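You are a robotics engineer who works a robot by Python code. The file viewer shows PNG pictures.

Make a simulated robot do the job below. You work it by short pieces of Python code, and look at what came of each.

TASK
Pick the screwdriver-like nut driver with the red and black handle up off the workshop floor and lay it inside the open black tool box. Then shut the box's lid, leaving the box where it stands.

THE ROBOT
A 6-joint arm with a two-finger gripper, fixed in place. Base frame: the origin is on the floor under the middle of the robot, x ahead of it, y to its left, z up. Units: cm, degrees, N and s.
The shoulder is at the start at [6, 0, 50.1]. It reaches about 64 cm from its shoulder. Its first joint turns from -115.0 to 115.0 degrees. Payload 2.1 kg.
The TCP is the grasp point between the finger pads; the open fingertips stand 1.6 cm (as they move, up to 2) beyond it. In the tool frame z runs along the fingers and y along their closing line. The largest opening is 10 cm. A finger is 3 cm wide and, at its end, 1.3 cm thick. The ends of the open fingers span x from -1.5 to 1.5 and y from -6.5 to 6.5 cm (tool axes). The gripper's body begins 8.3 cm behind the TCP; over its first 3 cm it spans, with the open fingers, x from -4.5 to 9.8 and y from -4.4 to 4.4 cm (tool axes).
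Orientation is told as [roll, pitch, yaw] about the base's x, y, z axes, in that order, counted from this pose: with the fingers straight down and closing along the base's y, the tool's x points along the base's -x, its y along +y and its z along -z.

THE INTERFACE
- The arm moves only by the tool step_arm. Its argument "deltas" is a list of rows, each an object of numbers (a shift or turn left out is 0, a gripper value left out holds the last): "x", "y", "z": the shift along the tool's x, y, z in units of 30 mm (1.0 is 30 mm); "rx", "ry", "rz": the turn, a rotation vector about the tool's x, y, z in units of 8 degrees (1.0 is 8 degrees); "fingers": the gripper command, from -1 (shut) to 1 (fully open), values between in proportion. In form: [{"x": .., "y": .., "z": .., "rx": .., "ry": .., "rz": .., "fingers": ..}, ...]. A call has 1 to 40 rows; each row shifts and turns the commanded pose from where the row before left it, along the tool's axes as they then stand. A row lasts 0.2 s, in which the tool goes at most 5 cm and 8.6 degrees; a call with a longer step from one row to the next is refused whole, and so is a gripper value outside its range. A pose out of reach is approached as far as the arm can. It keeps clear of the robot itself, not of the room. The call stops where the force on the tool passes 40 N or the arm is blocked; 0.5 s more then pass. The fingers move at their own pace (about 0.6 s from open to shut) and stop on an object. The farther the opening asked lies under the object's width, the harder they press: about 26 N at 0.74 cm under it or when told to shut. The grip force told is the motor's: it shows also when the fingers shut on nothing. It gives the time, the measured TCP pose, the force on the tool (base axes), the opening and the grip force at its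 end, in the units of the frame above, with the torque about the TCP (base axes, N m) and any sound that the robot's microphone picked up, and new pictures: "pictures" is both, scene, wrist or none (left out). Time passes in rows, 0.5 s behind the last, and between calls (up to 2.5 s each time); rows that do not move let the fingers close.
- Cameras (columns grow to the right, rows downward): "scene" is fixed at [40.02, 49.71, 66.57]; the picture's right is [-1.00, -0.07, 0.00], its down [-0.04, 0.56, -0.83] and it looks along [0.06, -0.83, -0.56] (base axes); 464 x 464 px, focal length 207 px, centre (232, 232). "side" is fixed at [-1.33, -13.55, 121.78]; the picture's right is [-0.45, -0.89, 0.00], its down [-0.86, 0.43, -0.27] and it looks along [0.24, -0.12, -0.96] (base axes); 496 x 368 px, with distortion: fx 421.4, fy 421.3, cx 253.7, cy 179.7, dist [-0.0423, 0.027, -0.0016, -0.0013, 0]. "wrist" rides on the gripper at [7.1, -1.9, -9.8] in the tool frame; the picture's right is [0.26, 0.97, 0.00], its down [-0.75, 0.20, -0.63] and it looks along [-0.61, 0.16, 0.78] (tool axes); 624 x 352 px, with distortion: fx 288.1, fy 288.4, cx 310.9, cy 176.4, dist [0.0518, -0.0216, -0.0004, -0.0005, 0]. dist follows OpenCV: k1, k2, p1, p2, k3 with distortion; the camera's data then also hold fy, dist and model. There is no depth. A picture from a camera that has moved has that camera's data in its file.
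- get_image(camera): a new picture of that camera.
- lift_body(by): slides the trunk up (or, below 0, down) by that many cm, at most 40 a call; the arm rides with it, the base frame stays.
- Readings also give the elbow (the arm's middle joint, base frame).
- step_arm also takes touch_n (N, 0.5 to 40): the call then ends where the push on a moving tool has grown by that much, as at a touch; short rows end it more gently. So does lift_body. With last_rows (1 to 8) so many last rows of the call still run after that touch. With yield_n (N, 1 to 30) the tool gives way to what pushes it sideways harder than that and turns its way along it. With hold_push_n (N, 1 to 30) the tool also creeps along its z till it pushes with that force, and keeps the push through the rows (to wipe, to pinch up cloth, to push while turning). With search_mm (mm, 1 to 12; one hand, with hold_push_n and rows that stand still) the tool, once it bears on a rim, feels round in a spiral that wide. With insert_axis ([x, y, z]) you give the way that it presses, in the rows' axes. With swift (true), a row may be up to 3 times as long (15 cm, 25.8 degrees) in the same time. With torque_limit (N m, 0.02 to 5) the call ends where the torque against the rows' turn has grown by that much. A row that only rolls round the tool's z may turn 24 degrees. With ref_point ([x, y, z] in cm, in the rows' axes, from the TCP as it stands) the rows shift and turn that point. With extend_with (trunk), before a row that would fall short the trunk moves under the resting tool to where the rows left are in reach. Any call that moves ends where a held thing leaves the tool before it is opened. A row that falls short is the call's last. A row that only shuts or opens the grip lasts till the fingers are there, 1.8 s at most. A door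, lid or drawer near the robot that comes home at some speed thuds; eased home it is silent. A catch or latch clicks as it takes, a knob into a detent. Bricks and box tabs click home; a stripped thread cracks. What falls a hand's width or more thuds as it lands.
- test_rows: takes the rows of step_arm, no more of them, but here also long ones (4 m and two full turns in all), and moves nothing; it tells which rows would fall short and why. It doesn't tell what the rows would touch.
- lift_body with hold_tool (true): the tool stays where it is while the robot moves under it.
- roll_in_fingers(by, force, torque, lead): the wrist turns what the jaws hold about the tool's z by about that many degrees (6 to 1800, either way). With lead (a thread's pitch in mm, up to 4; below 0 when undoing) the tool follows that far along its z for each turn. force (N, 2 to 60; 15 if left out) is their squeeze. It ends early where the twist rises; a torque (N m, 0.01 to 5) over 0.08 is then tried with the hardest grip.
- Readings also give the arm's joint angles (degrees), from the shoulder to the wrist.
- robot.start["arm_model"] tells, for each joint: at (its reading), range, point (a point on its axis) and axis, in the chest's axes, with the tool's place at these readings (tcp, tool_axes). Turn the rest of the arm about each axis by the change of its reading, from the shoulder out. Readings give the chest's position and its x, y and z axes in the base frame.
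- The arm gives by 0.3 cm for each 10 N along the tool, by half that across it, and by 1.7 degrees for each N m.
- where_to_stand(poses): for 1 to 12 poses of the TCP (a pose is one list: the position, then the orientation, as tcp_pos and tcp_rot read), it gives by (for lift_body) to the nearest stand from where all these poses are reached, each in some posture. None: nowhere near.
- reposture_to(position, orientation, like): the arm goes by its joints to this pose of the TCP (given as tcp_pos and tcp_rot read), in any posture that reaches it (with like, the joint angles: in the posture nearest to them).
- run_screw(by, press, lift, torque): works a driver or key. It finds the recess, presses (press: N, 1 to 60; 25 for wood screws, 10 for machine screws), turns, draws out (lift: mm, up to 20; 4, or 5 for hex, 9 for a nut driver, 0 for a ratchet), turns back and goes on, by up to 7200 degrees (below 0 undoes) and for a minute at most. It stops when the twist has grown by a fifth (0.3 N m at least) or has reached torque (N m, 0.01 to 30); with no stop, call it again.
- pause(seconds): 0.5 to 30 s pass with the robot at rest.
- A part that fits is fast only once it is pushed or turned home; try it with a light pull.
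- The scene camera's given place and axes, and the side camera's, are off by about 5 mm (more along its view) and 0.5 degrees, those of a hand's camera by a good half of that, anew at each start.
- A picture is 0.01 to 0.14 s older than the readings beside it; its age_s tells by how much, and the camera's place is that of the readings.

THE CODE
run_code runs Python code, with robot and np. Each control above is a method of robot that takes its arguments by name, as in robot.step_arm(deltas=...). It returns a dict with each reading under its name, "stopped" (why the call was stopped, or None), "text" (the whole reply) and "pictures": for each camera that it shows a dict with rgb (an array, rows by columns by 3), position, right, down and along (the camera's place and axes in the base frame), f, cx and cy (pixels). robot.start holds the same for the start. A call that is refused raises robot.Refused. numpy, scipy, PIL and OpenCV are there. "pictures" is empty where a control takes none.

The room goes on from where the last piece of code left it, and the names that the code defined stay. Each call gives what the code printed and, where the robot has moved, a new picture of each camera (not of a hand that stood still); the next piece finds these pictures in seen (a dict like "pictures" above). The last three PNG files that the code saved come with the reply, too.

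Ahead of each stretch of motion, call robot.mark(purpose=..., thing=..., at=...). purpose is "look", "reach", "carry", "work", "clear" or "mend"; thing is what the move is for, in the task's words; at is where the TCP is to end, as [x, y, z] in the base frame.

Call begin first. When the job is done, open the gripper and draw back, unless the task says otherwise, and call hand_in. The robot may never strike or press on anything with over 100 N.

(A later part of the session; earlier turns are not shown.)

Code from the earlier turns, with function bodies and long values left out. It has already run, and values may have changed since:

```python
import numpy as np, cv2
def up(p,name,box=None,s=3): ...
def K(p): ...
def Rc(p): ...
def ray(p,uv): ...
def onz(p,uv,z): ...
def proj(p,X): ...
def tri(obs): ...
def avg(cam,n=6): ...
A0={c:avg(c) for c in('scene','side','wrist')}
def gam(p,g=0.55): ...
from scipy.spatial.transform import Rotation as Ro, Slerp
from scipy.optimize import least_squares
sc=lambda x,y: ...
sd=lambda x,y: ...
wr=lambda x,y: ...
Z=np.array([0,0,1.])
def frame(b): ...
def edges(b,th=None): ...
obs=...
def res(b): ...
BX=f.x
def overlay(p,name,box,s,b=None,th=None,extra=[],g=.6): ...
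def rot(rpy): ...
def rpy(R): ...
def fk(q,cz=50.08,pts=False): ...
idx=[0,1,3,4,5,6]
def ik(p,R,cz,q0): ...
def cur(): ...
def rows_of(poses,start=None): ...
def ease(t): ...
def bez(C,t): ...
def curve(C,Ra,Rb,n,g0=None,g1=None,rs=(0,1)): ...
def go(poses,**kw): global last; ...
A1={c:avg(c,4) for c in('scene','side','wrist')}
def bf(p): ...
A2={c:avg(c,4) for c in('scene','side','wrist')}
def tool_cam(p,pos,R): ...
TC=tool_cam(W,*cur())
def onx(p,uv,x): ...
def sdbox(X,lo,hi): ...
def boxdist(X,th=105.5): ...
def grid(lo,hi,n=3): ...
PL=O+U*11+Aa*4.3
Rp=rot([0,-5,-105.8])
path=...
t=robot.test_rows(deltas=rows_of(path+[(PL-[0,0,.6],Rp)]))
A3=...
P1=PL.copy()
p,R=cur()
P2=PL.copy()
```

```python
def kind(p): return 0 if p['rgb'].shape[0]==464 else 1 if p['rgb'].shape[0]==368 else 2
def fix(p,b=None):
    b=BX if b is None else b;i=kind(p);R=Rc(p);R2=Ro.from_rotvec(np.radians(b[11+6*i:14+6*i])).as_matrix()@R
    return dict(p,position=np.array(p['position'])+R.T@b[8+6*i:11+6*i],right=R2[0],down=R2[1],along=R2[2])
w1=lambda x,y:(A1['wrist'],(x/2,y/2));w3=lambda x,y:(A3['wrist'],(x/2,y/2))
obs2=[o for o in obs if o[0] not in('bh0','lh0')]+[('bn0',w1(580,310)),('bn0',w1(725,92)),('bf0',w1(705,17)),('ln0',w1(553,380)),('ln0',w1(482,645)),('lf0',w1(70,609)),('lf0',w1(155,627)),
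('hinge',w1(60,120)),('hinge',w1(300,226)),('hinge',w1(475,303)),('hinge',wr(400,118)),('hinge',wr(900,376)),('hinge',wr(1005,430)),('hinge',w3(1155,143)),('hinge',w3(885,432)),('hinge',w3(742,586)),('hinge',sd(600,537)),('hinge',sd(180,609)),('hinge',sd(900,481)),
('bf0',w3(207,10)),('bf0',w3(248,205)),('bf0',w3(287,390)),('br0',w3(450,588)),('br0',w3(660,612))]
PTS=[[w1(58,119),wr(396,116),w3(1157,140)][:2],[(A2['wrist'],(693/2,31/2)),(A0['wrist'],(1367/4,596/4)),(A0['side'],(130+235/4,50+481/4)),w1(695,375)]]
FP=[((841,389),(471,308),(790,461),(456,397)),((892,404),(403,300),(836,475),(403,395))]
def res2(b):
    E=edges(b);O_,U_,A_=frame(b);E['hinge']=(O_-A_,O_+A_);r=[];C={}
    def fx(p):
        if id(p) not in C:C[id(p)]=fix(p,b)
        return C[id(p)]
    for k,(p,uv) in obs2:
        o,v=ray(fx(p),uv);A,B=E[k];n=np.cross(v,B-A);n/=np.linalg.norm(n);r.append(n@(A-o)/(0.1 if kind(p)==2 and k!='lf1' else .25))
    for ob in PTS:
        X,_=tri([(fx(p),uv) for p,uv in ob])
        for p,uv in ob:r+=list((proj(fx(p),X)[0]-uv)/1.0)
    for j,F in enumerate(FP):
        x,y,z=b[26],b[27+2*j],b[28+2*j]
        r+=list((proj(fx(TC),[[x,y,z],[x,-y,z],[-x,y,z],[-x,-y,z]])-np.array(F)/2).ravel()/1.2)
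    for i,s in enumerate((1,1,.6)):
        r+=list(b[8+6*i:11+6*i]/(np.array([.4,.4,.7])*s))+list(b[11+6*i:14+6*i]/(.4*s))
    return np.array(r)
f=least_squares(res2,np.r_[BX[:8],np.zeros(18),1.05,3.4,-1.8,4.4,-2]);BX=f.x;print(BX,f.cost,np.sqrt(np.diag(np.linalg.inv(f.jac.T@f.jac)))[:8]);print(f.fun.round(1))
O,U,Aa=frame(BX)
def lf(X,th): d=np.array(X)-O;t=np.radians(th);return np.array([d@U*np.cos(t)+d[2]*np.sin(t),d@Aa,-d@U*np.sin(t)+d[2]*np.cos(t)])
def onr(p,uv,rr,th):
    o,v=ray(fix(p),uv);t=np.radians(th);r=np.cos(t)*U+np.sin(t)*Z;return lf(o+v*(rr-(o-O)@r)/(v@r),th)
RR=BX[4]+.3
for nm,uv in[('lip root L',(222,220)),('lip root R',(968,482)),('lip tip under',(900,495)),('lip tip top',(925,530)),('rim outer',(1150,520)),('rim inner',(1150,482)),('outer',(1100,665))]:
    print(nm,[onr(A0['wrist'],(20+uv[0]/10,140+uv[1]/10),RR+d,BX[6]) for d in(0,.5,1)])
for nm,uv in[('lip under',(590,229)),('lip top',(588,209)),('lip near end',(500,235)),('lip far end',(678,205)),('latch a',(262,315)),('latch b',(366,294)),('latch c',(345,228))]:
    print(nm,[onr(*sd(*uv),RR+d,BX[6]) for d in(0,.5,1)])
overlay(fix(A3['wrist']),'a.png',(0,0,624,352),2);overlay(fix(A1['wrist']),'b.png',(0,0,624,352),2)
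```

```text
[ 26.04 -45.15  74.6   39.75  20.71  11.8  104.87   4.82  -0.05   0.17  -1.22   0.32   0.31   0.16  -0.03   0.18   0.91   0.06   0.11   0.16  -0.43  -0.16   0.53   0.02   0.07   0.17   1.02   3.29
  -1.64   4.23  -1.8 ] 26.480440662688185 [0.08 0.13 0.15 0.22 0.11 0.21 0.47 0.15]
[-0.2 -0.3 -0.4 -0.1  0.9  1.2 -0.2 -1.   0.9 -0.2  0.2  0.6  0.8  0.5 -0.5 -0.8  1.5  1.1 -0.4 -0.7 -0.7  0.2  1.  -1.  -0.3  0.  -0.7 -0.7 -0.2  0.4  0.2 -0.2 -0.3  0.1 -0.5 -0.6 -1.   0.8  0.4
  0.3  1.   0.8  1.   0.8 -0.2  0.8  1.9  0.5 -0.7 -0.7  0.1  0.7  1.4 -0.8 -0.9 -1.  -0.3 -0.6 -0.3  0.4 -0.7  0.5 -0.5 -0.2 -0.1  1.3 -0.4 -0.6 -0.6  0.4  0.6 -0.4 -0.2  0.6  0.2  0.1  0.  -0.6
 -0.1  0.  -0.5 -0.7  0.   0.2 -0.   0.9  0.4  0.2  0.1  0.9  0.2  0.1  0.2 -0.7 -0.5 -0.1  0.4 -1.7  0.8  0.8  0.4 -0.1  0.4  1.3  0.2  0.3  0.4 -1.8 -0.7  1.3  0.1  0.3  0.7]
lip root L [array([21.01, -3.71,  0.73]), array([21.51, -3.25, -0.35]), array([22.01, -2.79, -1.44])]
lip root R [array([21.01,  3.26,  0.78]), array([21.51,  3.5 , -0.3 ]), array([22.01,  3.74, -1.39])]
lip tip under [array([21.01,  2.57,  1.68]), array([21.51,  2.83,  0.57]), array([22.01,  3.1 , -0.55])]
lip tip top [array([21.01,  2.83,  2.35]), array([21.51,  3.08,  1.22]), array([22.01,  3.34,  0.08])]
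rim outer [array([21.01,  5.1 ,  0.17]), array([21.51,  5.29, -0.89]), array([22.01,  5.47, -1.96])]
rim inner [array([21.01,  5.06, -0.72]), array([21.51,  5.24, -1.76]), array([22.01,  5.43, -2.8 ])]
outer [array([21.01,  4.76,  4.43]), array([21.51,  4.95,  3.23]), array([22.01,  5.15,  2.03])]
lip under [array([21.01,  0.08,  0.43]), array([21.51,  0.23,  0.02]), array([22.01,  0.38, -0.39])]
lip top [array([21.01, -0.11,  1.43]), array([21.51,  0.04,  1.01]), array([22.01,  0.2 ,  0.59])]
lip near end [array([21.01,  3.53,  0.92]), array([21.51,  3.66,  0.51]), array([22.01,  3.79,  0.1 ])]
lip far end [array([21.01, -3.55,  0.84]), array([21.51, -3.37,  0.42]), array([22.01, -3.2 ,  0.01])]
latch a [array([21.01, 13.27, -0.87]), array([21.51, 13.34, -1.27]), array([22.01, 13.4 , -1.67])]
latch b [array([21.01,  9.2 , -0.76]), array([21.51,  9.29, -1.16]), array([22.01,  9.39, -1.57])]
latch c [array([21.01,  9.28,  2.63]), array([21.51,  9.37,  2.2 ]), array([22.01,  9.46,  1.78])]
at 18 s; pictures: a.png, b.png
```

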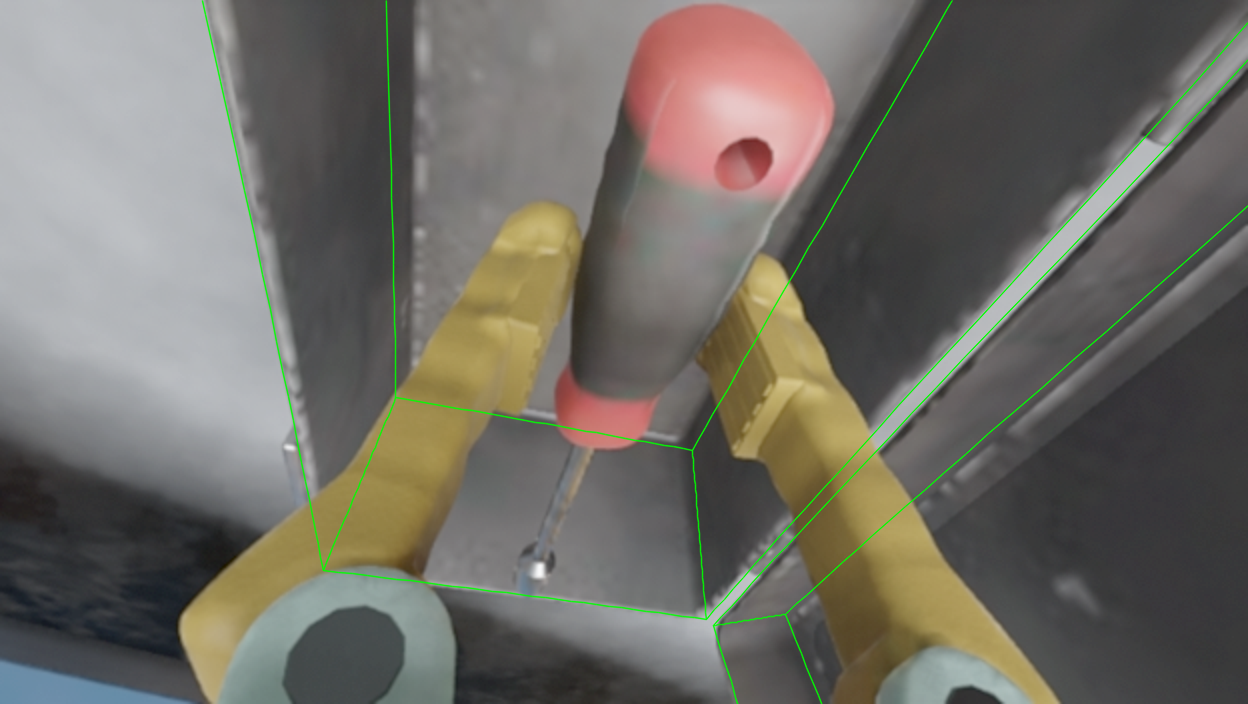

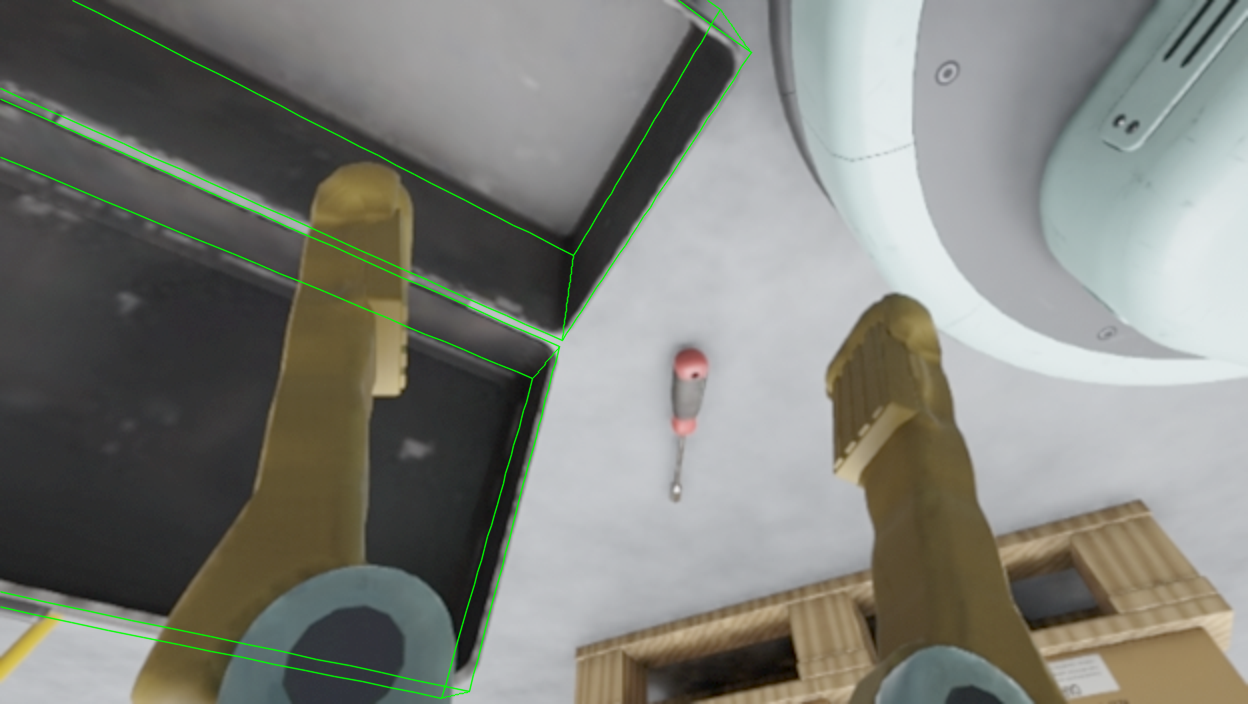

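```python
RR=21.0;TT=5.1;TH0=105.
def finger(g,s):
    # s=+1 rear/upper, -1 front/lower
    yz=[(2.6,z) for z in np.linspace(-1.6,1.3,16)]+[(3.25+.65*np.cos(t),1.33+.65*np.sin(t)) for t in np.linspace(0,np.pi,13)]+[(3.9+(1.3-z)*.08,z) for z in np.linspace(-7,1.3,30)]+[(3.2-(-1.6-z)*.15,z) for z in np.linspace(-6,-1.6,12)]
    yz=np.array(yz)-[3,-7];t=np.radians((g-5)*3.64)
    y=3+yz[:,0]*np.cos(t)+yz[:,1]*np.sin(t);z=-7-yz[:,0]*np.sin(t)+yz[:,1]*np.cos(t)
    return np.vstack([np.c_[np.full(len(y),x),s*y,z] for x in(-1.3,0,1.3)])
BODY=np.vstack([grid([-2.5,-4.4,-8.3],[2.5,4.4,-5.6],5),grid([-4.5,-4.4,-22],[4.5,4.4,-8.3],5)])
CAM=grid([6.2,-4.4,-12],[9.8,0,-8.3],5)
def toL(X,th):
    D=X-O;u=D@U;z=D[:,2];t=np.radians(th);return np.c_[u*np.cos(t)+z*np.sin(t),D@Aa,-u*np.sin(t)+z*np.cos(t)]
def lidsd(X,th):
    Y=toL(X,th)
    return np.min([sdbox(Y,[0,-20,TT-.6],[RR,20,TT]),sdbox(Y,[RR-.5,-20,0],[RR,20,TT]),sdbox(Y,[0,19.4,0],[RR,20,TT]),sdbox(Y,[RR,-3.5,.55],[RR+.5,3.5,1.15]),sdbox(Y,[RR,9.2,-1],[RR+.3,13.3,2.5])],0)
def basesd(X):
    Y=toL(X,0);H=O[2]
    return np.min([sdbox(Y,[RR-.5,-20,-H],[RR,20,0]),sdbox(Y,[0,19.4,-H],[RR,20,0]),sdbox(Y,[0,-20,-H],[.8,20,0]),sdbox(Y,[RR,9,-4],[RR+.8,13.5,-.5])],0)
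def Rh(h,psi,gam_=0):
    t=np.radians(h);r=np.cos(t)*U+np.sin(t)*Z;n=-np.sin(t)*U+np.cos(t)*Z
    return np.c_[Aa,n,-r]@Ro.from_euler('y',-psi,degrees=True).as_matrix()@Ro.from_euler('z',gam_,degrees=True).as_matrix()
def fromL(r,a,n,th):
    t=np.radians(th);return O+U*(r*np.cos(t)-n*np.sin(t))+Z*(r*np.sin(t)+n*np.cos(t))+Aa*a
def padpt(g,s,d):
    # point on pad surface d behind the fingertip
    t=np.radians((g-5)*3.64);y,z=-.4,9-d
    return np.array([0,s*(3+y*np.cos(t)+z*np.sin(t)),-7-y*np.sin(t)+z*np.cos(t)])
def pose_rear(th,h,psi,g,a0,d,gm=0,off=0):
    R=Rh(h,psi,gm);return fromL(RR,a0,TT,th)-R@(padpt(g,1,d)-[0,off,0]),R,g
def pose_front(th,h,psi,g,a0,d,gm=0):
    R=Rh(h,psi,gm);return fromL(RR,a0,0,th)-R@padpt(g,-1,d),R,g
def report(ps,th,q,cz):
    p,R,g=ps;T=lambda X:X@R.T+p
    q,e=ik(p,R,cz,q)
    fr,ff=T(finger(g,1)),T(finger(g,-1))
    rad=lambda X:np.hypot(toL(X,0)[:,0],toL(X,0)[:,2]).min()
    print(f'th{th:6.1f} tcp{bf(p).round(1)} g{g:4.1f} rear{lidsd(fr,th).min():5.2f} front{lidsd(ff,th).min():5.2f} rr{rad(fr):5.1f} rf{rad(ff):5.1f} cam{lidsd(T(CAM),th).min():5.1f} body{lidsd(T(BODY),th).min():5.1f} box{basesd(np.vstack([ff,T(CAM)])).min():5.2f}',q[idx].round(0),round(e,2))
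    return q
print(Rh(90,20)[:,2]@Aa, np.linalg.det(Rh(90,20)))
for cz in(42,47):
  for h,psi,a0 in[(75,20,6.3),(70,20,6.3),(70,25,6.3),(65,20,6.3),(65,20,2.5),(60,15,6.3),(80,30,16),(75,15,16)]:
    print(cz,h,psi,a0,end=' ');report(pose_rear(105,h,psi,7.2,a0,2.8),105,[50,60,0,50,30,60,40],cz)
for h,psi,a0 in[(45,0,6.3),(45,15,6.3),(45,15,2),(50,15,2),(45,-15,16)]:
    print(h,psi,a0,end=' ');report(pose_front(9,h,psi,8.8,a0,2.8),9,[105,70,0,90,60,50,-40],47)
```

```text
-0.34202014332566866 0.9999999999999998
42 75 20 6.3 th 105.0 tcp[-7.2  6.  29.1] g 7.2 rear-0.02 front 1.27 rr 20.1 rf 14.4 cam  1.2 body  0.6 box14.43 [52. 64. 34. -9. 59. 59.] 0.0
42 70 20 6.3 th 105.0 tcp[-7.4  6.  28.9] g 7.2 rear-0.01 front 1.37 rr 20.3 rf 13.9 cam  0.9 body  0.7 box13.94 [53. 57. 50. -6. 45. 59.] 0.0
42 70 25 6.3 th 105.0 tcp[-7.4  6.  28.9] g 7.2 rear-0.05 front 1.30 rr 20.3 rf 13.9 cam  0.2 body  0.4 box13.92 [ 51.  54.  58. -15.  39.  68.] 0.0
42 65 20 6.3 th 105.0 tcp[-7.5  6.  28.6] g 7.2 rear-0.01 front 1.55 rr 20.5 rf 13.5 cam  0.6 body  0.3 box13.53 [55. 53. 61. -1. 35. 56.] 0.0
42 65 20 2.5 th 105.0 tcp[-7.5  2.2 28.6] g 7.2 rear-0.01 front 2.28 rr 20.5 rf 13.5 cam  0.1 body  0.6 box13.53 [59. 65. 36.  2. 47. 50.] 0.0
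42 60 15 6.3 th 105.0 tcp[-7.7  6.1 28.4] g 7.2 rear 0.00 front 1.89 rr 20.7 rf 13.2 cam  1.1 body  0.1 box13.22 [58. 53. 62. 15. 33. 41.] 0.0
42 80 30 16 th 105.0 tcp[-7.1 15.6 29.5] g 7.2 rear-0.02 front 1.93 rr 19.8 rf 15.0 cam  5.3 body  1.3 box14.96 [ 34.  46.  72. -35.  48.  95.] 0.0
42 75 15 16 th 105.0 tcp[-7.2 15.8 29.1] g 7.2 rear 0.02 front 2.16 rr 20.1 rf 14.5 cam  5.0 body  1.7 box14.46 [ 42.  45.  70. -10.  45.  71.] 0.0
47 75 20 6.3 th 105.0 tcp[-7.2  6.  29.1] g 7.2 rear-0.02 front 1.27 rr 20.1 rf 14.4 cam  1.2 body  0.6 box14.43 [ 52.  67.  42. -10.  48.  61.] 0.0
47 70 20 6.3 th 105.0 tcp[-7.4  6.  28.9] g 7.2 rear-0.01 front 1.37 rr 20.3 rf 13.9 cam  0.9 body  0.7 box13.94 [53. 62. 54. -7. 36. 60.] 0.0
47 70 25 6.3 th 105.0 tcp[-7.4  6.  28.9] g 7.2 rear-0.05 front 1.30 rr 20.3 rf 13.9 cam  0.2 body  0.4 box13.92 [ 51.  60.  61. -19.  30.  72.] 0.0
47 65 20 6.3 th 105.0 tcp[-7.5  6.  28.6] g 7.2 rear-0.01 front 1.55 rr 20.5 rf 13.5 cam  0.6 body  0.3 box13.53 [55. 59. 63. -2. 26. 56.] 0.0
47 65 20 2.5 th 105.0 tcp[-7.5  2.2 28.6] g 7.2 rear-0.01 front 2.28 rr 20.5 rf 13.5 cam  0.1 body  0.6 box13.53 [59. 70. 41.  2. 37. 50.] 0.0
47 60 15 6.3 th 105.0 tcp[-7.7  6.1 28.4] g 7.2 rear 0.00 front 1.89 rr 20.7 rf 13.2 cam  1.1 body  0.1 box13.22 [58. 60. 64. 19. 25. 36.] 0.0
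47 80 30 16 th 105.0 tcp[-7.1 15.6 29.5] g 7.2 rear-0.02 front 1.93 rr 19.8 rf 15.0 cam  5.3 body  1.3 box14.96 [ 34.  52.  75. -41.  41. 103.] 0.0
47 75 15 16 th 105.0 tcp[-7.2 15.8 29.1] g 7.2 rear 0.02 front 2.16 rr 20.1 rf 14.5 cam  5.0 body  1.7 box14.46 [ 42.  50.  74. -12.  36.  73.] 0.0
45 0 6.3 th   9.0 tcp[17.2  6.3 17.4] g 8.8 rear 0.68 front 0.02 rr 14.7 rf 19.6 cam  4.4 body  1.7 box 0.52 [108.  73.  86.  68.  50. -61.] 0.0
45 15 6.3 th   9.0 tcp[17.2  6.1 17.4] g 8.8 rear 0.52 front-0.02 rr 14.5 rf 19.4 cam  1.6 body  0.9 box 0.41 [107.  69. 106. 103.  45. -97.] 0.0
45 15 2 th   9.0 tcp[17.2  1.8 17.4] g 8.8 rear 0.52 front-0.02 rr 14.5 rf 19.4 cam  1.6 body  0.9 box 0.41 [107.  73.  90.  91.  44. -80.] 0.0
50 15 2 th   9.0 tcp[17.1  1.8 17.1] g 8.8 rear-0.13 front-0.06 rr 13.7 rf 19.6 cam  1.3 body  0.6 box 0.28 [104.  70.  91.  92.  38. -79.] 0.0
45 -15 16 th   9.0 tcp[17.2 16.2 17.4] g 8.8 rear 0.52 front-0.02 rr 14.5 rf 19.4 cam  5.8 body  0.9 box 0.41 [107.  70. 101.  60.  51. -65.] 0.0
at 18 s; pictures: none, as the robot has not moved
```

```python
s0=fix(A0['wrist']);s1=fix(A1['wrist']);sS=fix(A2['side'])
print('seam outer',tri([(s0,(772/2,78/2)),(s1,(828/2,152/2)),(sS,(220+116/6,60+1054/6))]))
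print('seam inner',tri([(s0,(826/2,66/2)),(s1,(913/2,144/2)),(sS,(220+90/6,60+1113/6))]))
for z in(4,8,12,16,19):
    print(z,[np.hypot(*onz(s1,np.array(uv)/2,z)[:2]).round(1) for uv in[(770,20),(783,110),(815,180),(795,40),(808,130)]],[np.hypot(*onz(sS,uv,z)[:2]).round(1) for uv in[(200,228),(260,249),(290,320)]])
q=[35,50,0,60,-35,50,95]
for cz in(37.2,42,47):
  for h,psi in[(90,35),(88,30),(85,25),(82,20)]:
    print(cz,h,psi,end=' ');report(pose_rear(105,h,psi,7,16,2.8),105,q,cz)
  for h,psi in[(45,-15),(45,-25),(45,-5)]:
    print(cz,h,psi,end=' ');report(pose_front(9,h,psi,8.8,16,2.8),9,[105,70,0,90,60,50,-40],cz)
for a0,psi in[(16,-5),(16,-15),(16,-25),(6.3,0)]:
    p,R=cur()
    e=pose_front(1.5,48,psi,8.8,a0,.5)
    seq=[(p+[0,0,30],R),pose_front(45,50,0,7,a0,2.8),pose_front(9,45,psi,8.8,a0,2.8),e,(e[0]+U*.8-Z*2,e[1])]
    X=np.vstack([finger(8.8,-1),BODY,CAM])@e[1].T+e[0];X=X[X[:,2]<21]
    print(a0,psi,robot.test_rows(deltas=rows_of(seq))['text'],np.hypot(X[:,0],X[:,1]).min())
```

```text
seam outer (array([ 13.24, -16.72,  16.99]), [array([ 0.6, -0.2]), array([-1.1,  0.7]), array([0.1, 0.2])])
seam inner (array([ 11.35, -14.71,  19.58]), [array([ 1.2, -0.7]), array([-0.9, -0.1]), array([-0. , -0.4])])
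4 [np.float64(20.8), np.float64(21.2), np.float64(21.5), np.float64(19.5), np.float64(20.2)] [np.float64(23.4), np.float64(22.6), np.float64(22.2)]
8 [np.float64(21.5), np.float64(21.6), np.float64(21.4), np.float64(20.3), np.float64(20.6)] [np.float64(22.7), np.float64(22.2), np.float64(21.9)]
12 [np.float64(22.3), np.float64(22.1), np.float64(21.6), np.float64(21.1), np.float64(21.1)] [np.float64(22.1), np.float64(21.8), np.float64(21.6)]
16 [np.float64(23.0), np.float64(22.7), np.float64(21.9), np.float64(22.0), np.float64(21.7)] [np.float64(21.4), np.float64(21.5), np.float64(21.2)]
19 [np.float64(23.6), np.float64(23.2), np.float64(22.3), np.float64(22.7), np.float64(22.3)] [np.float64(20.9), np.float64(21.2), np.float64(21.0)]
37.2 90 35 th 105.0 tcp[-7.  15.5 30.1] g 7.0 rear-0.07 front 1.63 rr 19.5 rf 16.2 cam  5.5 body  1.6 box16.23 [ 30.  53.  46. -35.  75.  83.] 0.0
37.2 88 30 th 105.0 tcp[-7.  15.6 30. ] g 7.0 rear-0.04 front 1.68 rr 19.5 rf 16.0 cam  5.5 body  1.7 box15.96 [ 33.  52.  45. -29.  74.  79.] 0.0
37.2 85 25 th 105.0 tcp[-7.  15.7 29.7] g 7.0 rear-0.03 front 1.71 rr 19.6 rf 15.6 cam  5.4 body  1.8 box15.59 [ 35.  50.  47. -23.  71.  77.] 0.0
37.2 82 20 th 105.0 tcp[-7.1 15.7 29.5] g 7.0 rear-0.03 front 1.82 rr 19.8 rf 15.2 cam  5.3 body  1.9 box15.25 [ 38.  48.  50. -17.  68.  73.] 0.0
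37.2 45 -15 th   9.0 tcp[17.2 16.2 17.4] g 8.8 rear 0.52 front-0.02 rr 14.5 rf 19.4 cam  5.8 body  0.9 box 0.41 [107.  46. 113.  53.  57. -53.] 0.0
37.2 45 -25 th   9.0 tcp[17.3 16.4 17.4] g 8.8 rear 0.48 front-0.10 rr 14.4 rf 19.3 cam  6.3 body  0.2 box 0.39 [106.  53. 100.  44.  68. -43.] 0.0
37.2 45 -5 th   9.0 tcp[17.2 16.1 17.4] g 8.8 rear 0.62 front 0.02 rr 14.6 rf 19.5 cam  5.2 body  1.5 box 0.48 [109.  41. 126.  68.  49. -68.] 0.0
42 90 35 th 105.0 tcp[-7.  15.5 30.1] g 7.0 rear-0.07 front 1.63 rr 19.5 rf 16.2 cam  5.5 body  1.6 box16.23 [ 30.  55.  55. -38.  66.  90.] 0.0
42 88 30 th 105.0 tcp[-7.  15.6 30. ] g 7.0 rear-0.04 front 1.68 rr 19.5 rf 16.0 cam  5.5 body  1.7 box15.96 [ 33.  53.  55. -32.  64.  86.] 0.0
42 85 25 th 105.0 tcp[-7.  15.7 29.7] g 7.0 rear-0.03 front 1.71 rr 19.6 rf 15.6 cam  5.4 body  1.8 box15.59 [ 35.  51.  58. -25.  60.  82.] 0.0
42 82 20 th 105.0 tcp[-7.1 15.7 29.5] g 7.0 rear-0.03 front 1.82 rr 19.8 rf 15.2 cam  5.3 body  1.9 box15.25 [ 38.  49.  60. -18.  57.  77.] 0.0
42 45 -15 th   9.0 tcp[17.2 16.2 17.4] g 8.8 rear 0.52 front-0.02 rr 14.5 rf 19.4 cam  5.8 body  0.9 box 0.41 [107.  57. 109.  57.  53. -60.] 0.0
42 45 -25 th   9.0 tcp[17.3 16.4 17.4] g 8.8 rear 0.48 front-0.10 rr 14.4 rf 19.3 cam  6.3 body  0.2 box 0.39 [106.  63.  95.  45.  64. -47.] 0.0
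42 45 -5 th   9.0 tcp[17.2 16.1 17.4] g 8.8 rear 0.62 front 0.02 rr 14.6 rf 19.5 cam  5.2 body  1.5 box 0.48 [109.  53. 122.  75.  46. -78.] 0.0
47 90 35 th 105.0 tcp[-7.  15.5 30.1] g 7.0 rear-0.07 front 1.63 rr 19.5 rf 16.2 cam  5.5 body  1.6 box16.23 [ 30.  60.  58. -41.  59.  96.] 0.0
47 88 30 th 105.0 tcp[-7.  15.6 30. ] g 7.0 rear-0.04 front 1.68 rr 19.5 rf 16.0 cam  5.5 body  1.7 box15.96 [ 33.  59.  60. -35.  56.  92.] 0.0
47 85 25 th 105.0 tcp[-7.  15.7 29.7] g 7.0 rear-0.03 front 1.71 rr 19.6 rf 15.6 cam  5.4 body  1.8 box15.59 [ 35.  56.  63. -28.  51.  87.] 0.0
47 82 20 th 105.0 tcp[-7.1 15.7 29.5] g 7.0 rear-0.03 front 1.82 rr 19.8 rf 15.2 cam  5.3 body  1.9 box15.25 [ 38.  54.  65. -21.  47.  81.] 0.0
47 45 -15 th   9.0 tcp[17.2 16.2 17.4] g 8.8 rear 0.52 front-0.02 rr 14.5 rf 19.4 cam  5.8 body  0.9 box 0.41 [107.  70. 101.  60.  51. -65.] 0.0
47 45 -25 th   9.0 tcp[17.3 16.4 17.4] g 8.8 rear 0.48 front-0.10 rr 14.4 rf 19.3 cam  6.3 body  0.2 box 0.39 [106.  75.  86.  47.  62. -50.] 0.0
47 45 -5 th   9.0 tcp[17.2 16.1 17.4] g 8.8 rear 0.62 front 0.02 rr 14.6 rf 19.5 cam  5.2 body  1.5 box 0.48 [109.  66. 114.  80.  45. -85.] 0.0
16 -5 would fall short: row 4, 5 (row 4: the arm would meet the robot's body; short by 1.7 cm and 3.0 degrees; no clear posture reaches the last pose from here; it does with the tool turned by [10.0, 8.0, 8.0] degrees about the base axes; with extend_with the robot looks for a place from which the rows are in reach) 14.611331272937864
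16 -15 every row is in reach 17.648904401410963
16 -25 every row is in reach 20.94862647526924
6.3 0 every row is in reach 22.479968635030584
at 18 s; pictures: scene, wrist, side
```

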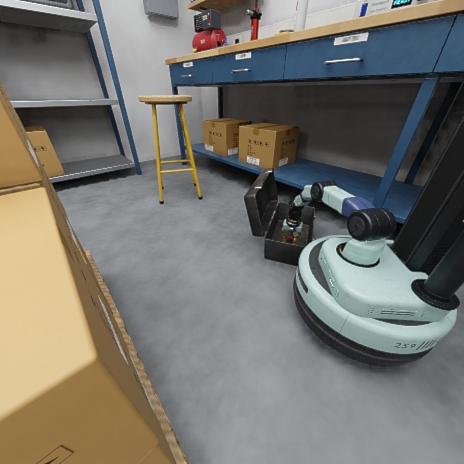

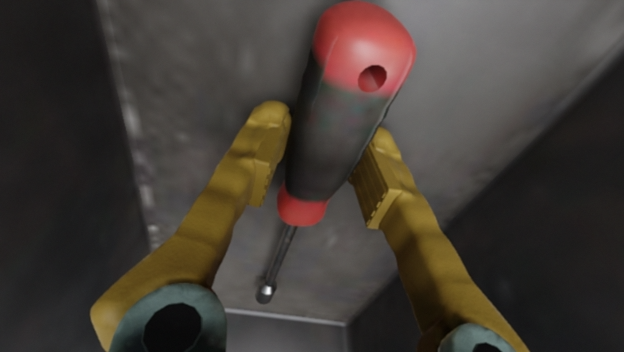

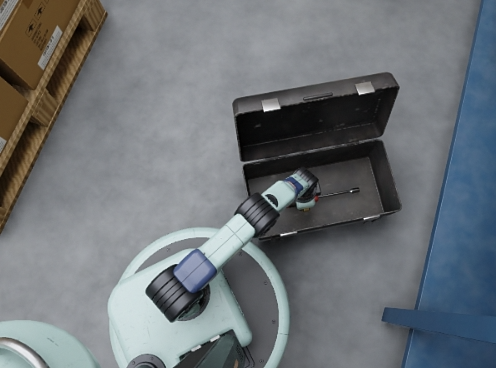

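```python
p,R=cur()
robot.mark(purpose='clear',thing='nut driver',at=[float(p[0]),float(p[1]),float(p[2]+10)])
last=robot.step_arm(deltas=[{'fingers':7/5-1}]);print(last['text'])
last=robot.lift_body(by=10);print(last['text'])
cz=last['chest position'][2]
ENG=pose_rear(105,76,20,7,6.3,2.8,gm=-6,off=.7)
PRE=ENG[0]-ENG[1][:,2]*4.5
p,R=cur()
path=curve([p,p+[0,0,20],PRE-ENG[1][:,2]*5+U*8,PRE],R,ENG[1],14)
q=last['joint angles']
for ps in path: q=report((ps[0],ps[1],7),105,q,cz)
for k in(.33,.66,1): q=report((PRE+(ENG[0]-PRE)*k,ENG[1],7),105,q,cz)
print(robot.test_rows(deltas=rows_of(path+[ENG]))['text'])
o,v=ray(fix(TC),(172,327));print('knuckle',[o+v*(y-o[1])/v[1] for y in(-2.8,-3,-3.2)])
```

```text
t: 18.5
tcp_pos: [16.41, -38.21, 2.76]
tcp_rot: [0.2, -5.3, -105.7]
contact_force: [-0.1, -0.3, 0.1]
mean force: [-0.05, 0.21, 0.17]
moment: [0.02, 0.0, 0.02]
finger_gap: 6.97
grip_force: 0.1
joint angles: [73.2, 81.1, 0.0, 57.0, -4.5, 37.4, 36.1]
elbow: [12.54, -21.25, 37.43]
joints allow a turn about the tool's z of: [130.0, -210.0]
trunk travel left (down, up): [-0.7, 98.3]
chest position: [-0.04, -0.03, 37.25]
chest axes: [[1.0, 0.0, 0.0], [0.0, 1.0, 0.0], [0.0, 0.0, 1.0]]
t: 20.5
tcp_pos: [16.47, -38.15, 12.8]
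tcp_rot: [0.2, -5.3, -105.7]
contact_force: [-1.5, -0.3, 0.5]
moment: [-0.02, 0.01, 0.01]
finger_gap: 6.97
grip_force: 0.0
joint angles: [73.1, 81.0, 0.0, 57.0, -4.5, 37.5, 36.1]
elbow: [12.44, -20.98, 47.83]
trunk travel left (down, up): [-10.7, 88.3]
chest position: [0.03, -0.08, 47.1]
chest axes: [[1.0, 0.0, 0.0], [0.0, 1.0, 0.0], [0.0, 0.0, 1.0]]
th 105.0 tcp[11.1  4.2 13.3] g 7.0 rear10.54 front19.08 rr  6.1 rf 14.6 cam 13.8 body 11.3 box 4.48 [73. 79. 59. -4. 37. 36.] 0.0
th 105.0 tcp[11.1  4.2 14.7] g 7.0 rear10.78 front19.21 rr  6.3 rf 14.8 cam 14.1 body 11.4 box 4.73 [73. 75. 64. -4. 35. 36.] 0.0
th 105.0 tcp[10.9  4.3 16.9] g 7.0 rear11.23 front19.48 rr  7.0 rf 15.0 cam 14.6 body 11.5 box 5.73 [73. 69. 70. -4. 34. 36.] 0.0
th 105.0 tcp[10.7  4.4 19.6] g 7.0 rear11.68 front19.65 rr  8.5 rf 15.5 cam 15.1 body 11.4 box 7.71 [73. 63. 76. -4. 33. 35.] 0.0
th 105.0 tcp[10.2  4.7 22.8] g 7.0 rear11.02 front18.31 rr 10.8 rf 16.5 cam 15.4 body 10.9 box10.48 [72. 55. 81. -4. 33. 36.] 0.0
th 105.0 tcp[ 9.2  5.1 26.2] g 7.0 rear 9.75 front17.02 rr 13.5 rf 17.7 cam 14.5 body  9.9 box13.77 [71. 49. 84. -4. 35. 36.] 0.0
th 105.0 tcp[ 7.7  5.7 29.5] g 7.0 rear 7.89 front15.77 rr 16.4 rf 19.1 cam 13.8 body  8.9 box17.29 [68. 43. 85. -4. 37. 39.] 0.0
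th 105.0 tcp[ 5.6  6.4 32.3] g 7.0 rear 5.31 front13.62 rr 19.0 rf 20.2 cam 13.0 body  8.3 box19.87 [65. 40. 84. -5. 41. 42.] 0.0
th 105.0 tcp[ 2.8  7.1 34.3] g 7.0 rear 2.53 front10.74 rr 21.1 rf 20.8 cam 11.9 body  8.0 box20.58 [61. 40. 79. -6. 44. 46.] 0.0
th 105.0 tcp[-0.3  7.5 35.1] g 7.0 rear 1.21 front 7.62 rr 22.3 rf 20.7 cam 10.4 body  7.7 box20.59 [57. 43. 71. -8. 47. 51.] 0.0
th 105.0 tcp[-3.1  7.7 34.9] g 7.0 rear 1.69 front 4.85 rr 23.0 rf 20.2 cam  8.5 body  7.1 box20.14 [54. 48. 63. -9. 49. 54.] 0.0
th 105.0 tcp[-5.2  7.6 34.3] g 7.0 rear 1.93 front 2.86 rr 23.2 rf 19.5 cam  6.9 body  6.0 box19.55 [ 52.  53.  54. -10.  51.  55.] 0.0
th 105.0 tcp[-6.5  7.4 33.8] g 7.0 rear 1.78 front 1.74 rr 23.3 rf 19.1 cam  5.9 body  5.2 box19.10 [ 51.  58.  47. -11.  53.  56.] 0.0
th 105.0 tcp[-6.9  7.3 33.6] g 7.0 rear 1.73 front 1.41 rr 23.3 rf 18.9 cam  5.6 body  4.8 box18.93 [ 51.  59.  45. -11.  54.  56.] 0.0
th 105.0 tcp[-7.2  6.8 32.2] g 7.0 rear 0.90 front 1.28 rr 22.3 rf 17.7 cam  4.2 body  3.4 box17.65 [ 51.  64.  40. -10.  54.  56.] 0.0
th 105.0 tcp[-7.6  6.3 30.9] g 7.0 rear 0.68 front 1.21 rr 21.3 rf 16.4 cam  2.8 body  2.1 box16.39 [ 51.  68.  34. -10.  55.  55.] 0.0
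th 105.0 tcp[-7.9  5.8 29.5] g 7.0 rear 0.49 front 1.10 rr 20.4 rf 15.1 cam  1.4 body  0.6 box15.12 [51. 77. 19. -9. 61. 53.] 0.0
every row is in reach
knuckle [array([ 3.68, -2.8 , -8.04]), array([ 2.51, -3.  , -7.56]), array([ 1.35, -3.2 , -7.09])]
at 20 s; pictures: scene, wrist, side
```

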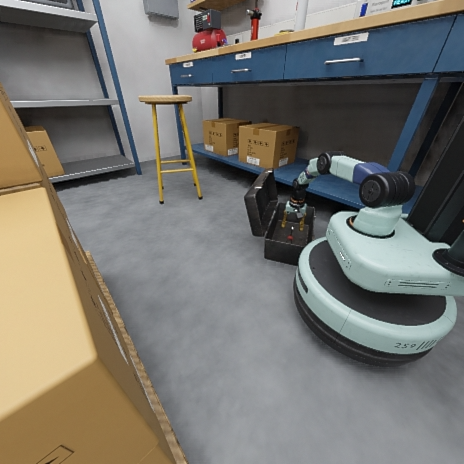

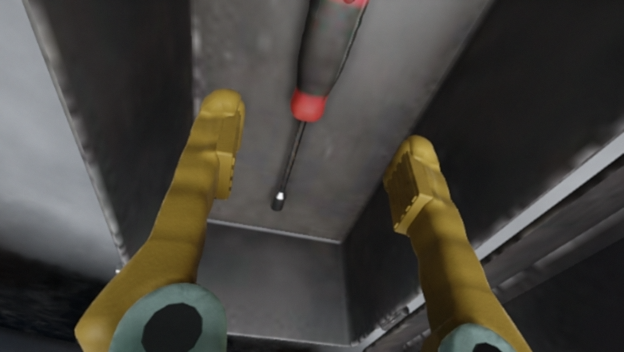

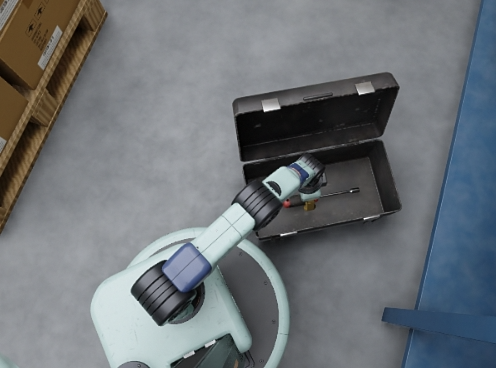

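```python
from scipy.interpolate import PchipInterpolator as PC
A5={c:avg(c,4) for c in('scene','side','wrist')}
def sched(th):
    f=lambda xs,ys:float(PC(xs,ys)(np.clip(th,xs[0],xs[-1])))
    h=f([0,15,30,50,70,85,105],[45,44,45,53,68,74,75])
    psi=f([0,35,70,105],[0,0,10,23]);gm=f([0,70,105],[0,0,-9])
    a0=f([0,50,70,105],[1.5,1.5,3.5,7.3]);g=f([0,20,55,105],[9.2,9.2,7,7])
    return h,psi,g,a0,gm
def arcpose(th):
    h,psi,g,a0,gm=sched(th)
    w=ease(np.clip((82-th)/24,0,1))
    pr=pose_rear(th,h,psi,g,a0,2.8,gm);pf=pose_front(th,h,psi,g,a0,np.interp(th,[9,40],[2.3,2.7]),gm)
    return pr[0]*(1-w)+pf[0]*w,pr[1],g
ENG=pose_rear(105,75,23,7,7.3,2.8,gm=-9,off=.6)
PRE=ENG[0]-ENG[1][:,2]*5
p,R=cur()
path=curve([p,p+[0,0,24],PRE-ENG[1][:,2]*7+U*5,PRE],R,ENG[1],14)
q=last['joint angles']
for ps in path: q=report((ps[0],ps[1],7),105,q,cz)
for k in(.33,.66,1): q=report((PRE+(ENG[0]-PRE)*k,ENG[1],7),105,q,cz)
ths=list(range(105,8,-6))
for th in ths:q=report(arcpose(th),th,q,cz)
print(robot.test_rows(deltas=rows_of(path+[ENG]+[arcpose(t) for t in ths]))['text'])
```

```text
th 105.0 tcp[11.1  4.2 13.3] g 7.0 rear10.55 front19.08 rr  6.1 rf 14.6 cam 13.8 body 11.3 box 4.48 [73. 79. 59. -4. 37. 36.] 0.0
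th 105.0 tcp[11.1  4.2 14.8] g 7.0 rear10.81 front19.23 rr  6.3 rf 14.8 cam 14.2 body 11.4 box 4.76 [73. 75. 64. -5. 35. 36.] 0.0
th 105.0 tcp[11.   4.3 17.1] g 7.0 rear11.30 front19.55 rr  7.1 rf 15.0 cam 14.7 body 11.5 box 5.86 [73. 68. 71. -5. 33. 36.] 0.0
th 105.0 tcp[10.7  4.4 20. ] g 7.0 rear11.81 front19.53 rr  8.8 rf 15.7 cam 15.2 body 11.4 box 8.00 [73. 61. 78. -5. 32. 36.] 0.0
th 105.0 tcp[10.2  4.7 23.4] g 7.0 rear10.93 front18.23 rr 11.3 rf 16.8 cam 15.5 body 10.9 box10.96 [72. 54. 83. -5. 32. 36.] 0.0
th 105.0 tcp[ 9.3  5.2 27. ] g 7.0 rear 9.71 front17.07 rr 14.3 rf 18.3 cam 14.8 body 10.0 box14.44 [70. 46. 87. -5. 33. 37.] 0.0
th 105.0 tcp[ 7.9  6.  30.5] g 7.0 rear 7.83 front15.95 rr 17.4 rf 20.0 cam 14.3 body  9.3 box18.16 [67. 40. 89. -6. 36. 39.] 0.0
th 105.0 tcp[ 5.8  7.  33.7] g 7.0 rear 5.31 front13.81 rr 20.3 rf 21.5 cam 13.9 body  9.2 box21.14 [64. 35. 88. -7. 39. 43.] 0.0
th 105.0 tcp[ 3.   8.  35.9] g 7.0 rear 3.25 front10.99 rr 22.6 rf 22.4 cam 13.2 body  9.3 box22.13 [59. 34. 84. -9. 42. 48.] 0.0
th 105.0 tcp[-0.2  8.9 36.7] g 7.0 rear 2.55 front 7.90 rr 23.8 rf 22.3 cam 11.4 body  9.1 box22.18 [ 54.  37.  78. -12.  44.  54.] 0.0
th 105.0 tcp[-3.1  9.2 36.2] g 7.0 rear 2.78 front 4.96 rr 24.1 rf 21.4 cam  9.3 body  8.1 box21.43 [ 51.  42.  71. -14.  45.  57.] 0.0
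th 105.0 tcp[-5.1  9.  35.2] g 7.0 rear 2.47 front 2.71 rr 23.9 rf 20.4 cam  7.3 body  6.6 box20.38 [ 49.  47.  65. -15.  45.  60.] 0.0
th 105.0 tcp[-6.3  8.7 34.3] g 7.0 rear 2.13 front 1.57 rr 23.6 rf 19.6 cam  5.9 body  5.5 box19.57 [ 48.  51.  61. -16.  45.  60.] 0.0
th 105.0 tcp[-6.7  8.5 34. ] g 7.0 rear 1.91 front 1.23 rr 23.5 rf 19.3 cam  5.4 body  5.1 box19.27 [ 48.  52.  60. -16.  45.  61.] 0.0
th 105.0 tcp[-7.   7.9 32.5] g 7.0 rear 0.82 front 1.02 rr 22.4 rf 17.9 cam  3.8 body  3.5 box17.88 [ 49.  56.  56. -16.  44.  60.] 0.0
th 105.0 tcp[-7.4  7.3 31. ] g 7.0 rear 0.53 front 1.23 rr 21.3 rf 16.5 cam  2.3 body  2.0 box16.51 [ 49.  60.  52. -16.  44.  60.] 0.0
th 105.0 tcp[-7.8  6.6 29.5] g 7.0 rear 0.31 front 0.77 rr 20.3 rf 15.1 cam  0.8 body  0.5 box15.13 [ 50.  65.  46. -16.  45.  59.] 0.0
th 105.0 tcp[-7.3  6.5 29.4] g 7.0 rear-0.16 front 1.33 rr 19.9 rf 14.9 cam  0.9 body  0.9 box14.88 [ 50.  63.  50. -16.  42.  59.] 0.0
th  99.0 tcp[-5.2  6.  30.3] g 7.0 rear-0.15 front 1.48 rr 19.7 rf 15.4 cam  1.7 body  1.2 box15.41 [ 54.  58.  57. -11.  41.  54.] 0.0
th  93.0 tcp[-3.1  5.4 31. ] g 7.0 rear-0.07 front 1.56 rr 19.5 rf 16.0 cam  2.6 body  1.7 box15.97 [57. 54. 63. -6. 40. 49.] 0.0
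th  87.0 tcp[-0.9  4.9 31.4] g 7.0 rear-0.06 front 1.58 rr 19.4 rf 16.6 cam  3.5 body  2.4 box16.51 [61. 51. 67. -0. 40. 44.] 0.0
th  81.0 tcp[ 1.3  4.4 31.6] g 7.0 rear-0.04 front 1.60 rr 19.3 rf 17.2 cam  4.3 body  3.2 box17.04 [66. 48. 72.  6. 39. 37.] 0.0
th  75.0 tcp[ 3.1  3.9 31.8] g 7.0 rear 0.32 front 1.27 rr 19.4 rf 17.8 cam  5.0 body  3.9 box17.50 [70. 46. 76. 14. 38. 27.] 0.0
th  69.0 tcp[ 4.8  3.3 31.7] g 7.0 rear 0.93 front 0.70 rr 19.6 rf 18.2 cam  5.5 body  4.3 box17.83 [75. 45. 78. 23. 39. 17.] 0.0
th  63.0 tcp[ 6.4  2.5 31.3] g 7.0 rear 1.48 front 0.17 rr 19.7 rf 18.3 cam  5.9 body  4.3 box17.91 [81. 46. 79. 33. 41.  4.] 0.0
th  57.0 tcp[ 8.2  1.8 30.6] g 7.0 rear 1.67 front 0.01 rr 19.7 rf 18.4 cam  6.3 body  4.2 box17.39 [87. 49. 79. 43. 44. -9.] 0.0
th  51.0 tcp[10.   1.5 29.6] g 7.1 rear 1.72 front 0.01 rr 19.5 rf 18.4 cam  6.7 body  4.3 box15.50 [ 92.  53.  78.  49.  49. -19.] 0.0
th  45.0 tcp[11.6  1.5 28.4] g 7.4 rear 1.97 front 0.01 rr 19.3 rf 18.5 cam  6.8 body  4.3 box13.51 [ 97.  56.  77.  52.  52. -26.] 0.0
th  39.0 tcp[13.   1.5 27. ] g 8.0 rear 2.35 front 0.02 rr 19.0 rf 18.7 cam  6.9 body  4.2 box11.45 [100.  60.  75.  55.  55. -32.] 0.0
th  33.0 tcp[14.3  1.5 25.6] g 8.5 rear 2.75 front 0.02 rr 18.7 rf 18.9 cam  6.6 body  3.9 box 9.38 [103.  64.  74.  57.  57. -36.] 0.0
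th  27.0 tcp[15.3  1.5 23.9] g 9.0 rear 2.85 front 0.05 rr 18.0 rf 19.2 cam  6.1 body  3.5 box 7.26 [105.  67.  72.  58.  57. -39.] 0.0
th  21.0 tcp[16.2  1.5 22. ] g 9.2 rear 2.63 front 0.01 rr 17.2 rf 19.4 cam  5.7 body  3.0 box 5.14 [106.  72.  69.  58.  58. -42.] 0.0
th  15.0 tcp[16.9  1.5 20. ] g 9.2 rear 2.10 front 0.04 rr 16.2 rf 19.7 cam  5.3 body  2.6 box 3.03 [108.  76.  66.  58.  58. -43.] 0.0
th   9.0 tcp[17.4  1.5 17.9] g 9.2 rear 1.47 front-0.01 rr 15.3 rf 19.9 cam  4.9 body  2.2 box 0.90 [108.  81.  61.  58.  58. -44.] 0.0
every row is in reach
at 20 s; pictures: scene, wrist, side
```

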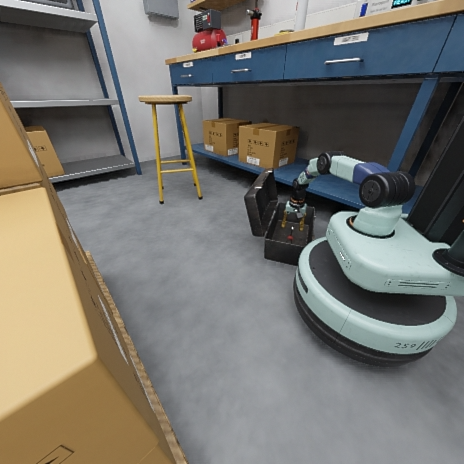

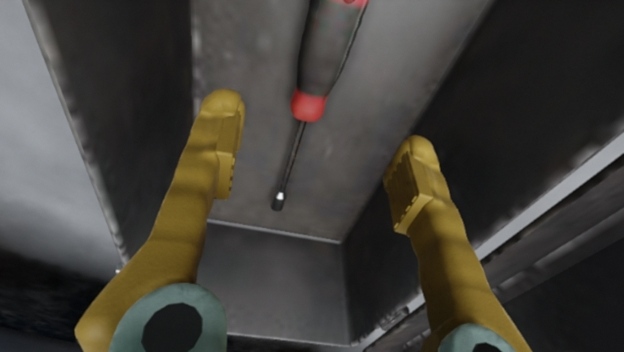

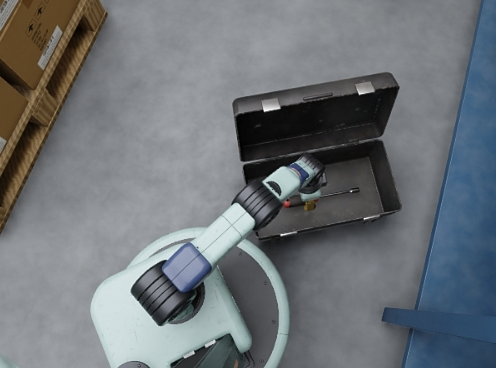

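```python
robot.mark(purpose='reach',thing="tool box's lid",at=[float(x) for x in ENG[0]])
p,R=cur()
path=curve([p,p+[0,0,24.5],PRE-ENG[1][:,2]*7+U*5,PRE+U*.3],R,ENG[1],14,7,7.6)
go(path)
A6={c:avg(c,4) for c in('scene','side','wrist')}
overlay(fix(A6['wrist']),'a.png',(0,0,624,352),2);overlay(fix(A6['scene']),'b.png',(220,110,340,275),7);up(gam(A6['side']),'c.png',(220,60,410,250),5)
```

```text
t: 23.6
tcp_pos: [34.43, -38.59, 33.92]
tcp_rot: [12.1, -24.2, -102.2]
contact_force: [-0.8, -0.2, -0.6]
moment: [0.0, -0.01, -0.04]
finger_gap: 7.58
grip_force: 0.1
joint angles: [48.5, 51.8, 0.0, 60.4, -16.4, 44.5, 60.3]
elbow: [18.49, -14.62, 58.4]
joints allow a turn about the tool's z of: [110.0, -230.0]
trunk travel left (down, up): [-10.7, 88.3]
chest position: [0.03, -0.08, 47.11]
chest axes: [[1.0, 0.0, -0.0001], [0.0, 1.0, 0.0001], [0.0001, -0.0001, 1.0]]
at 24 s; pictures: scene, wrist, side, a.png, b.png, c.png
```

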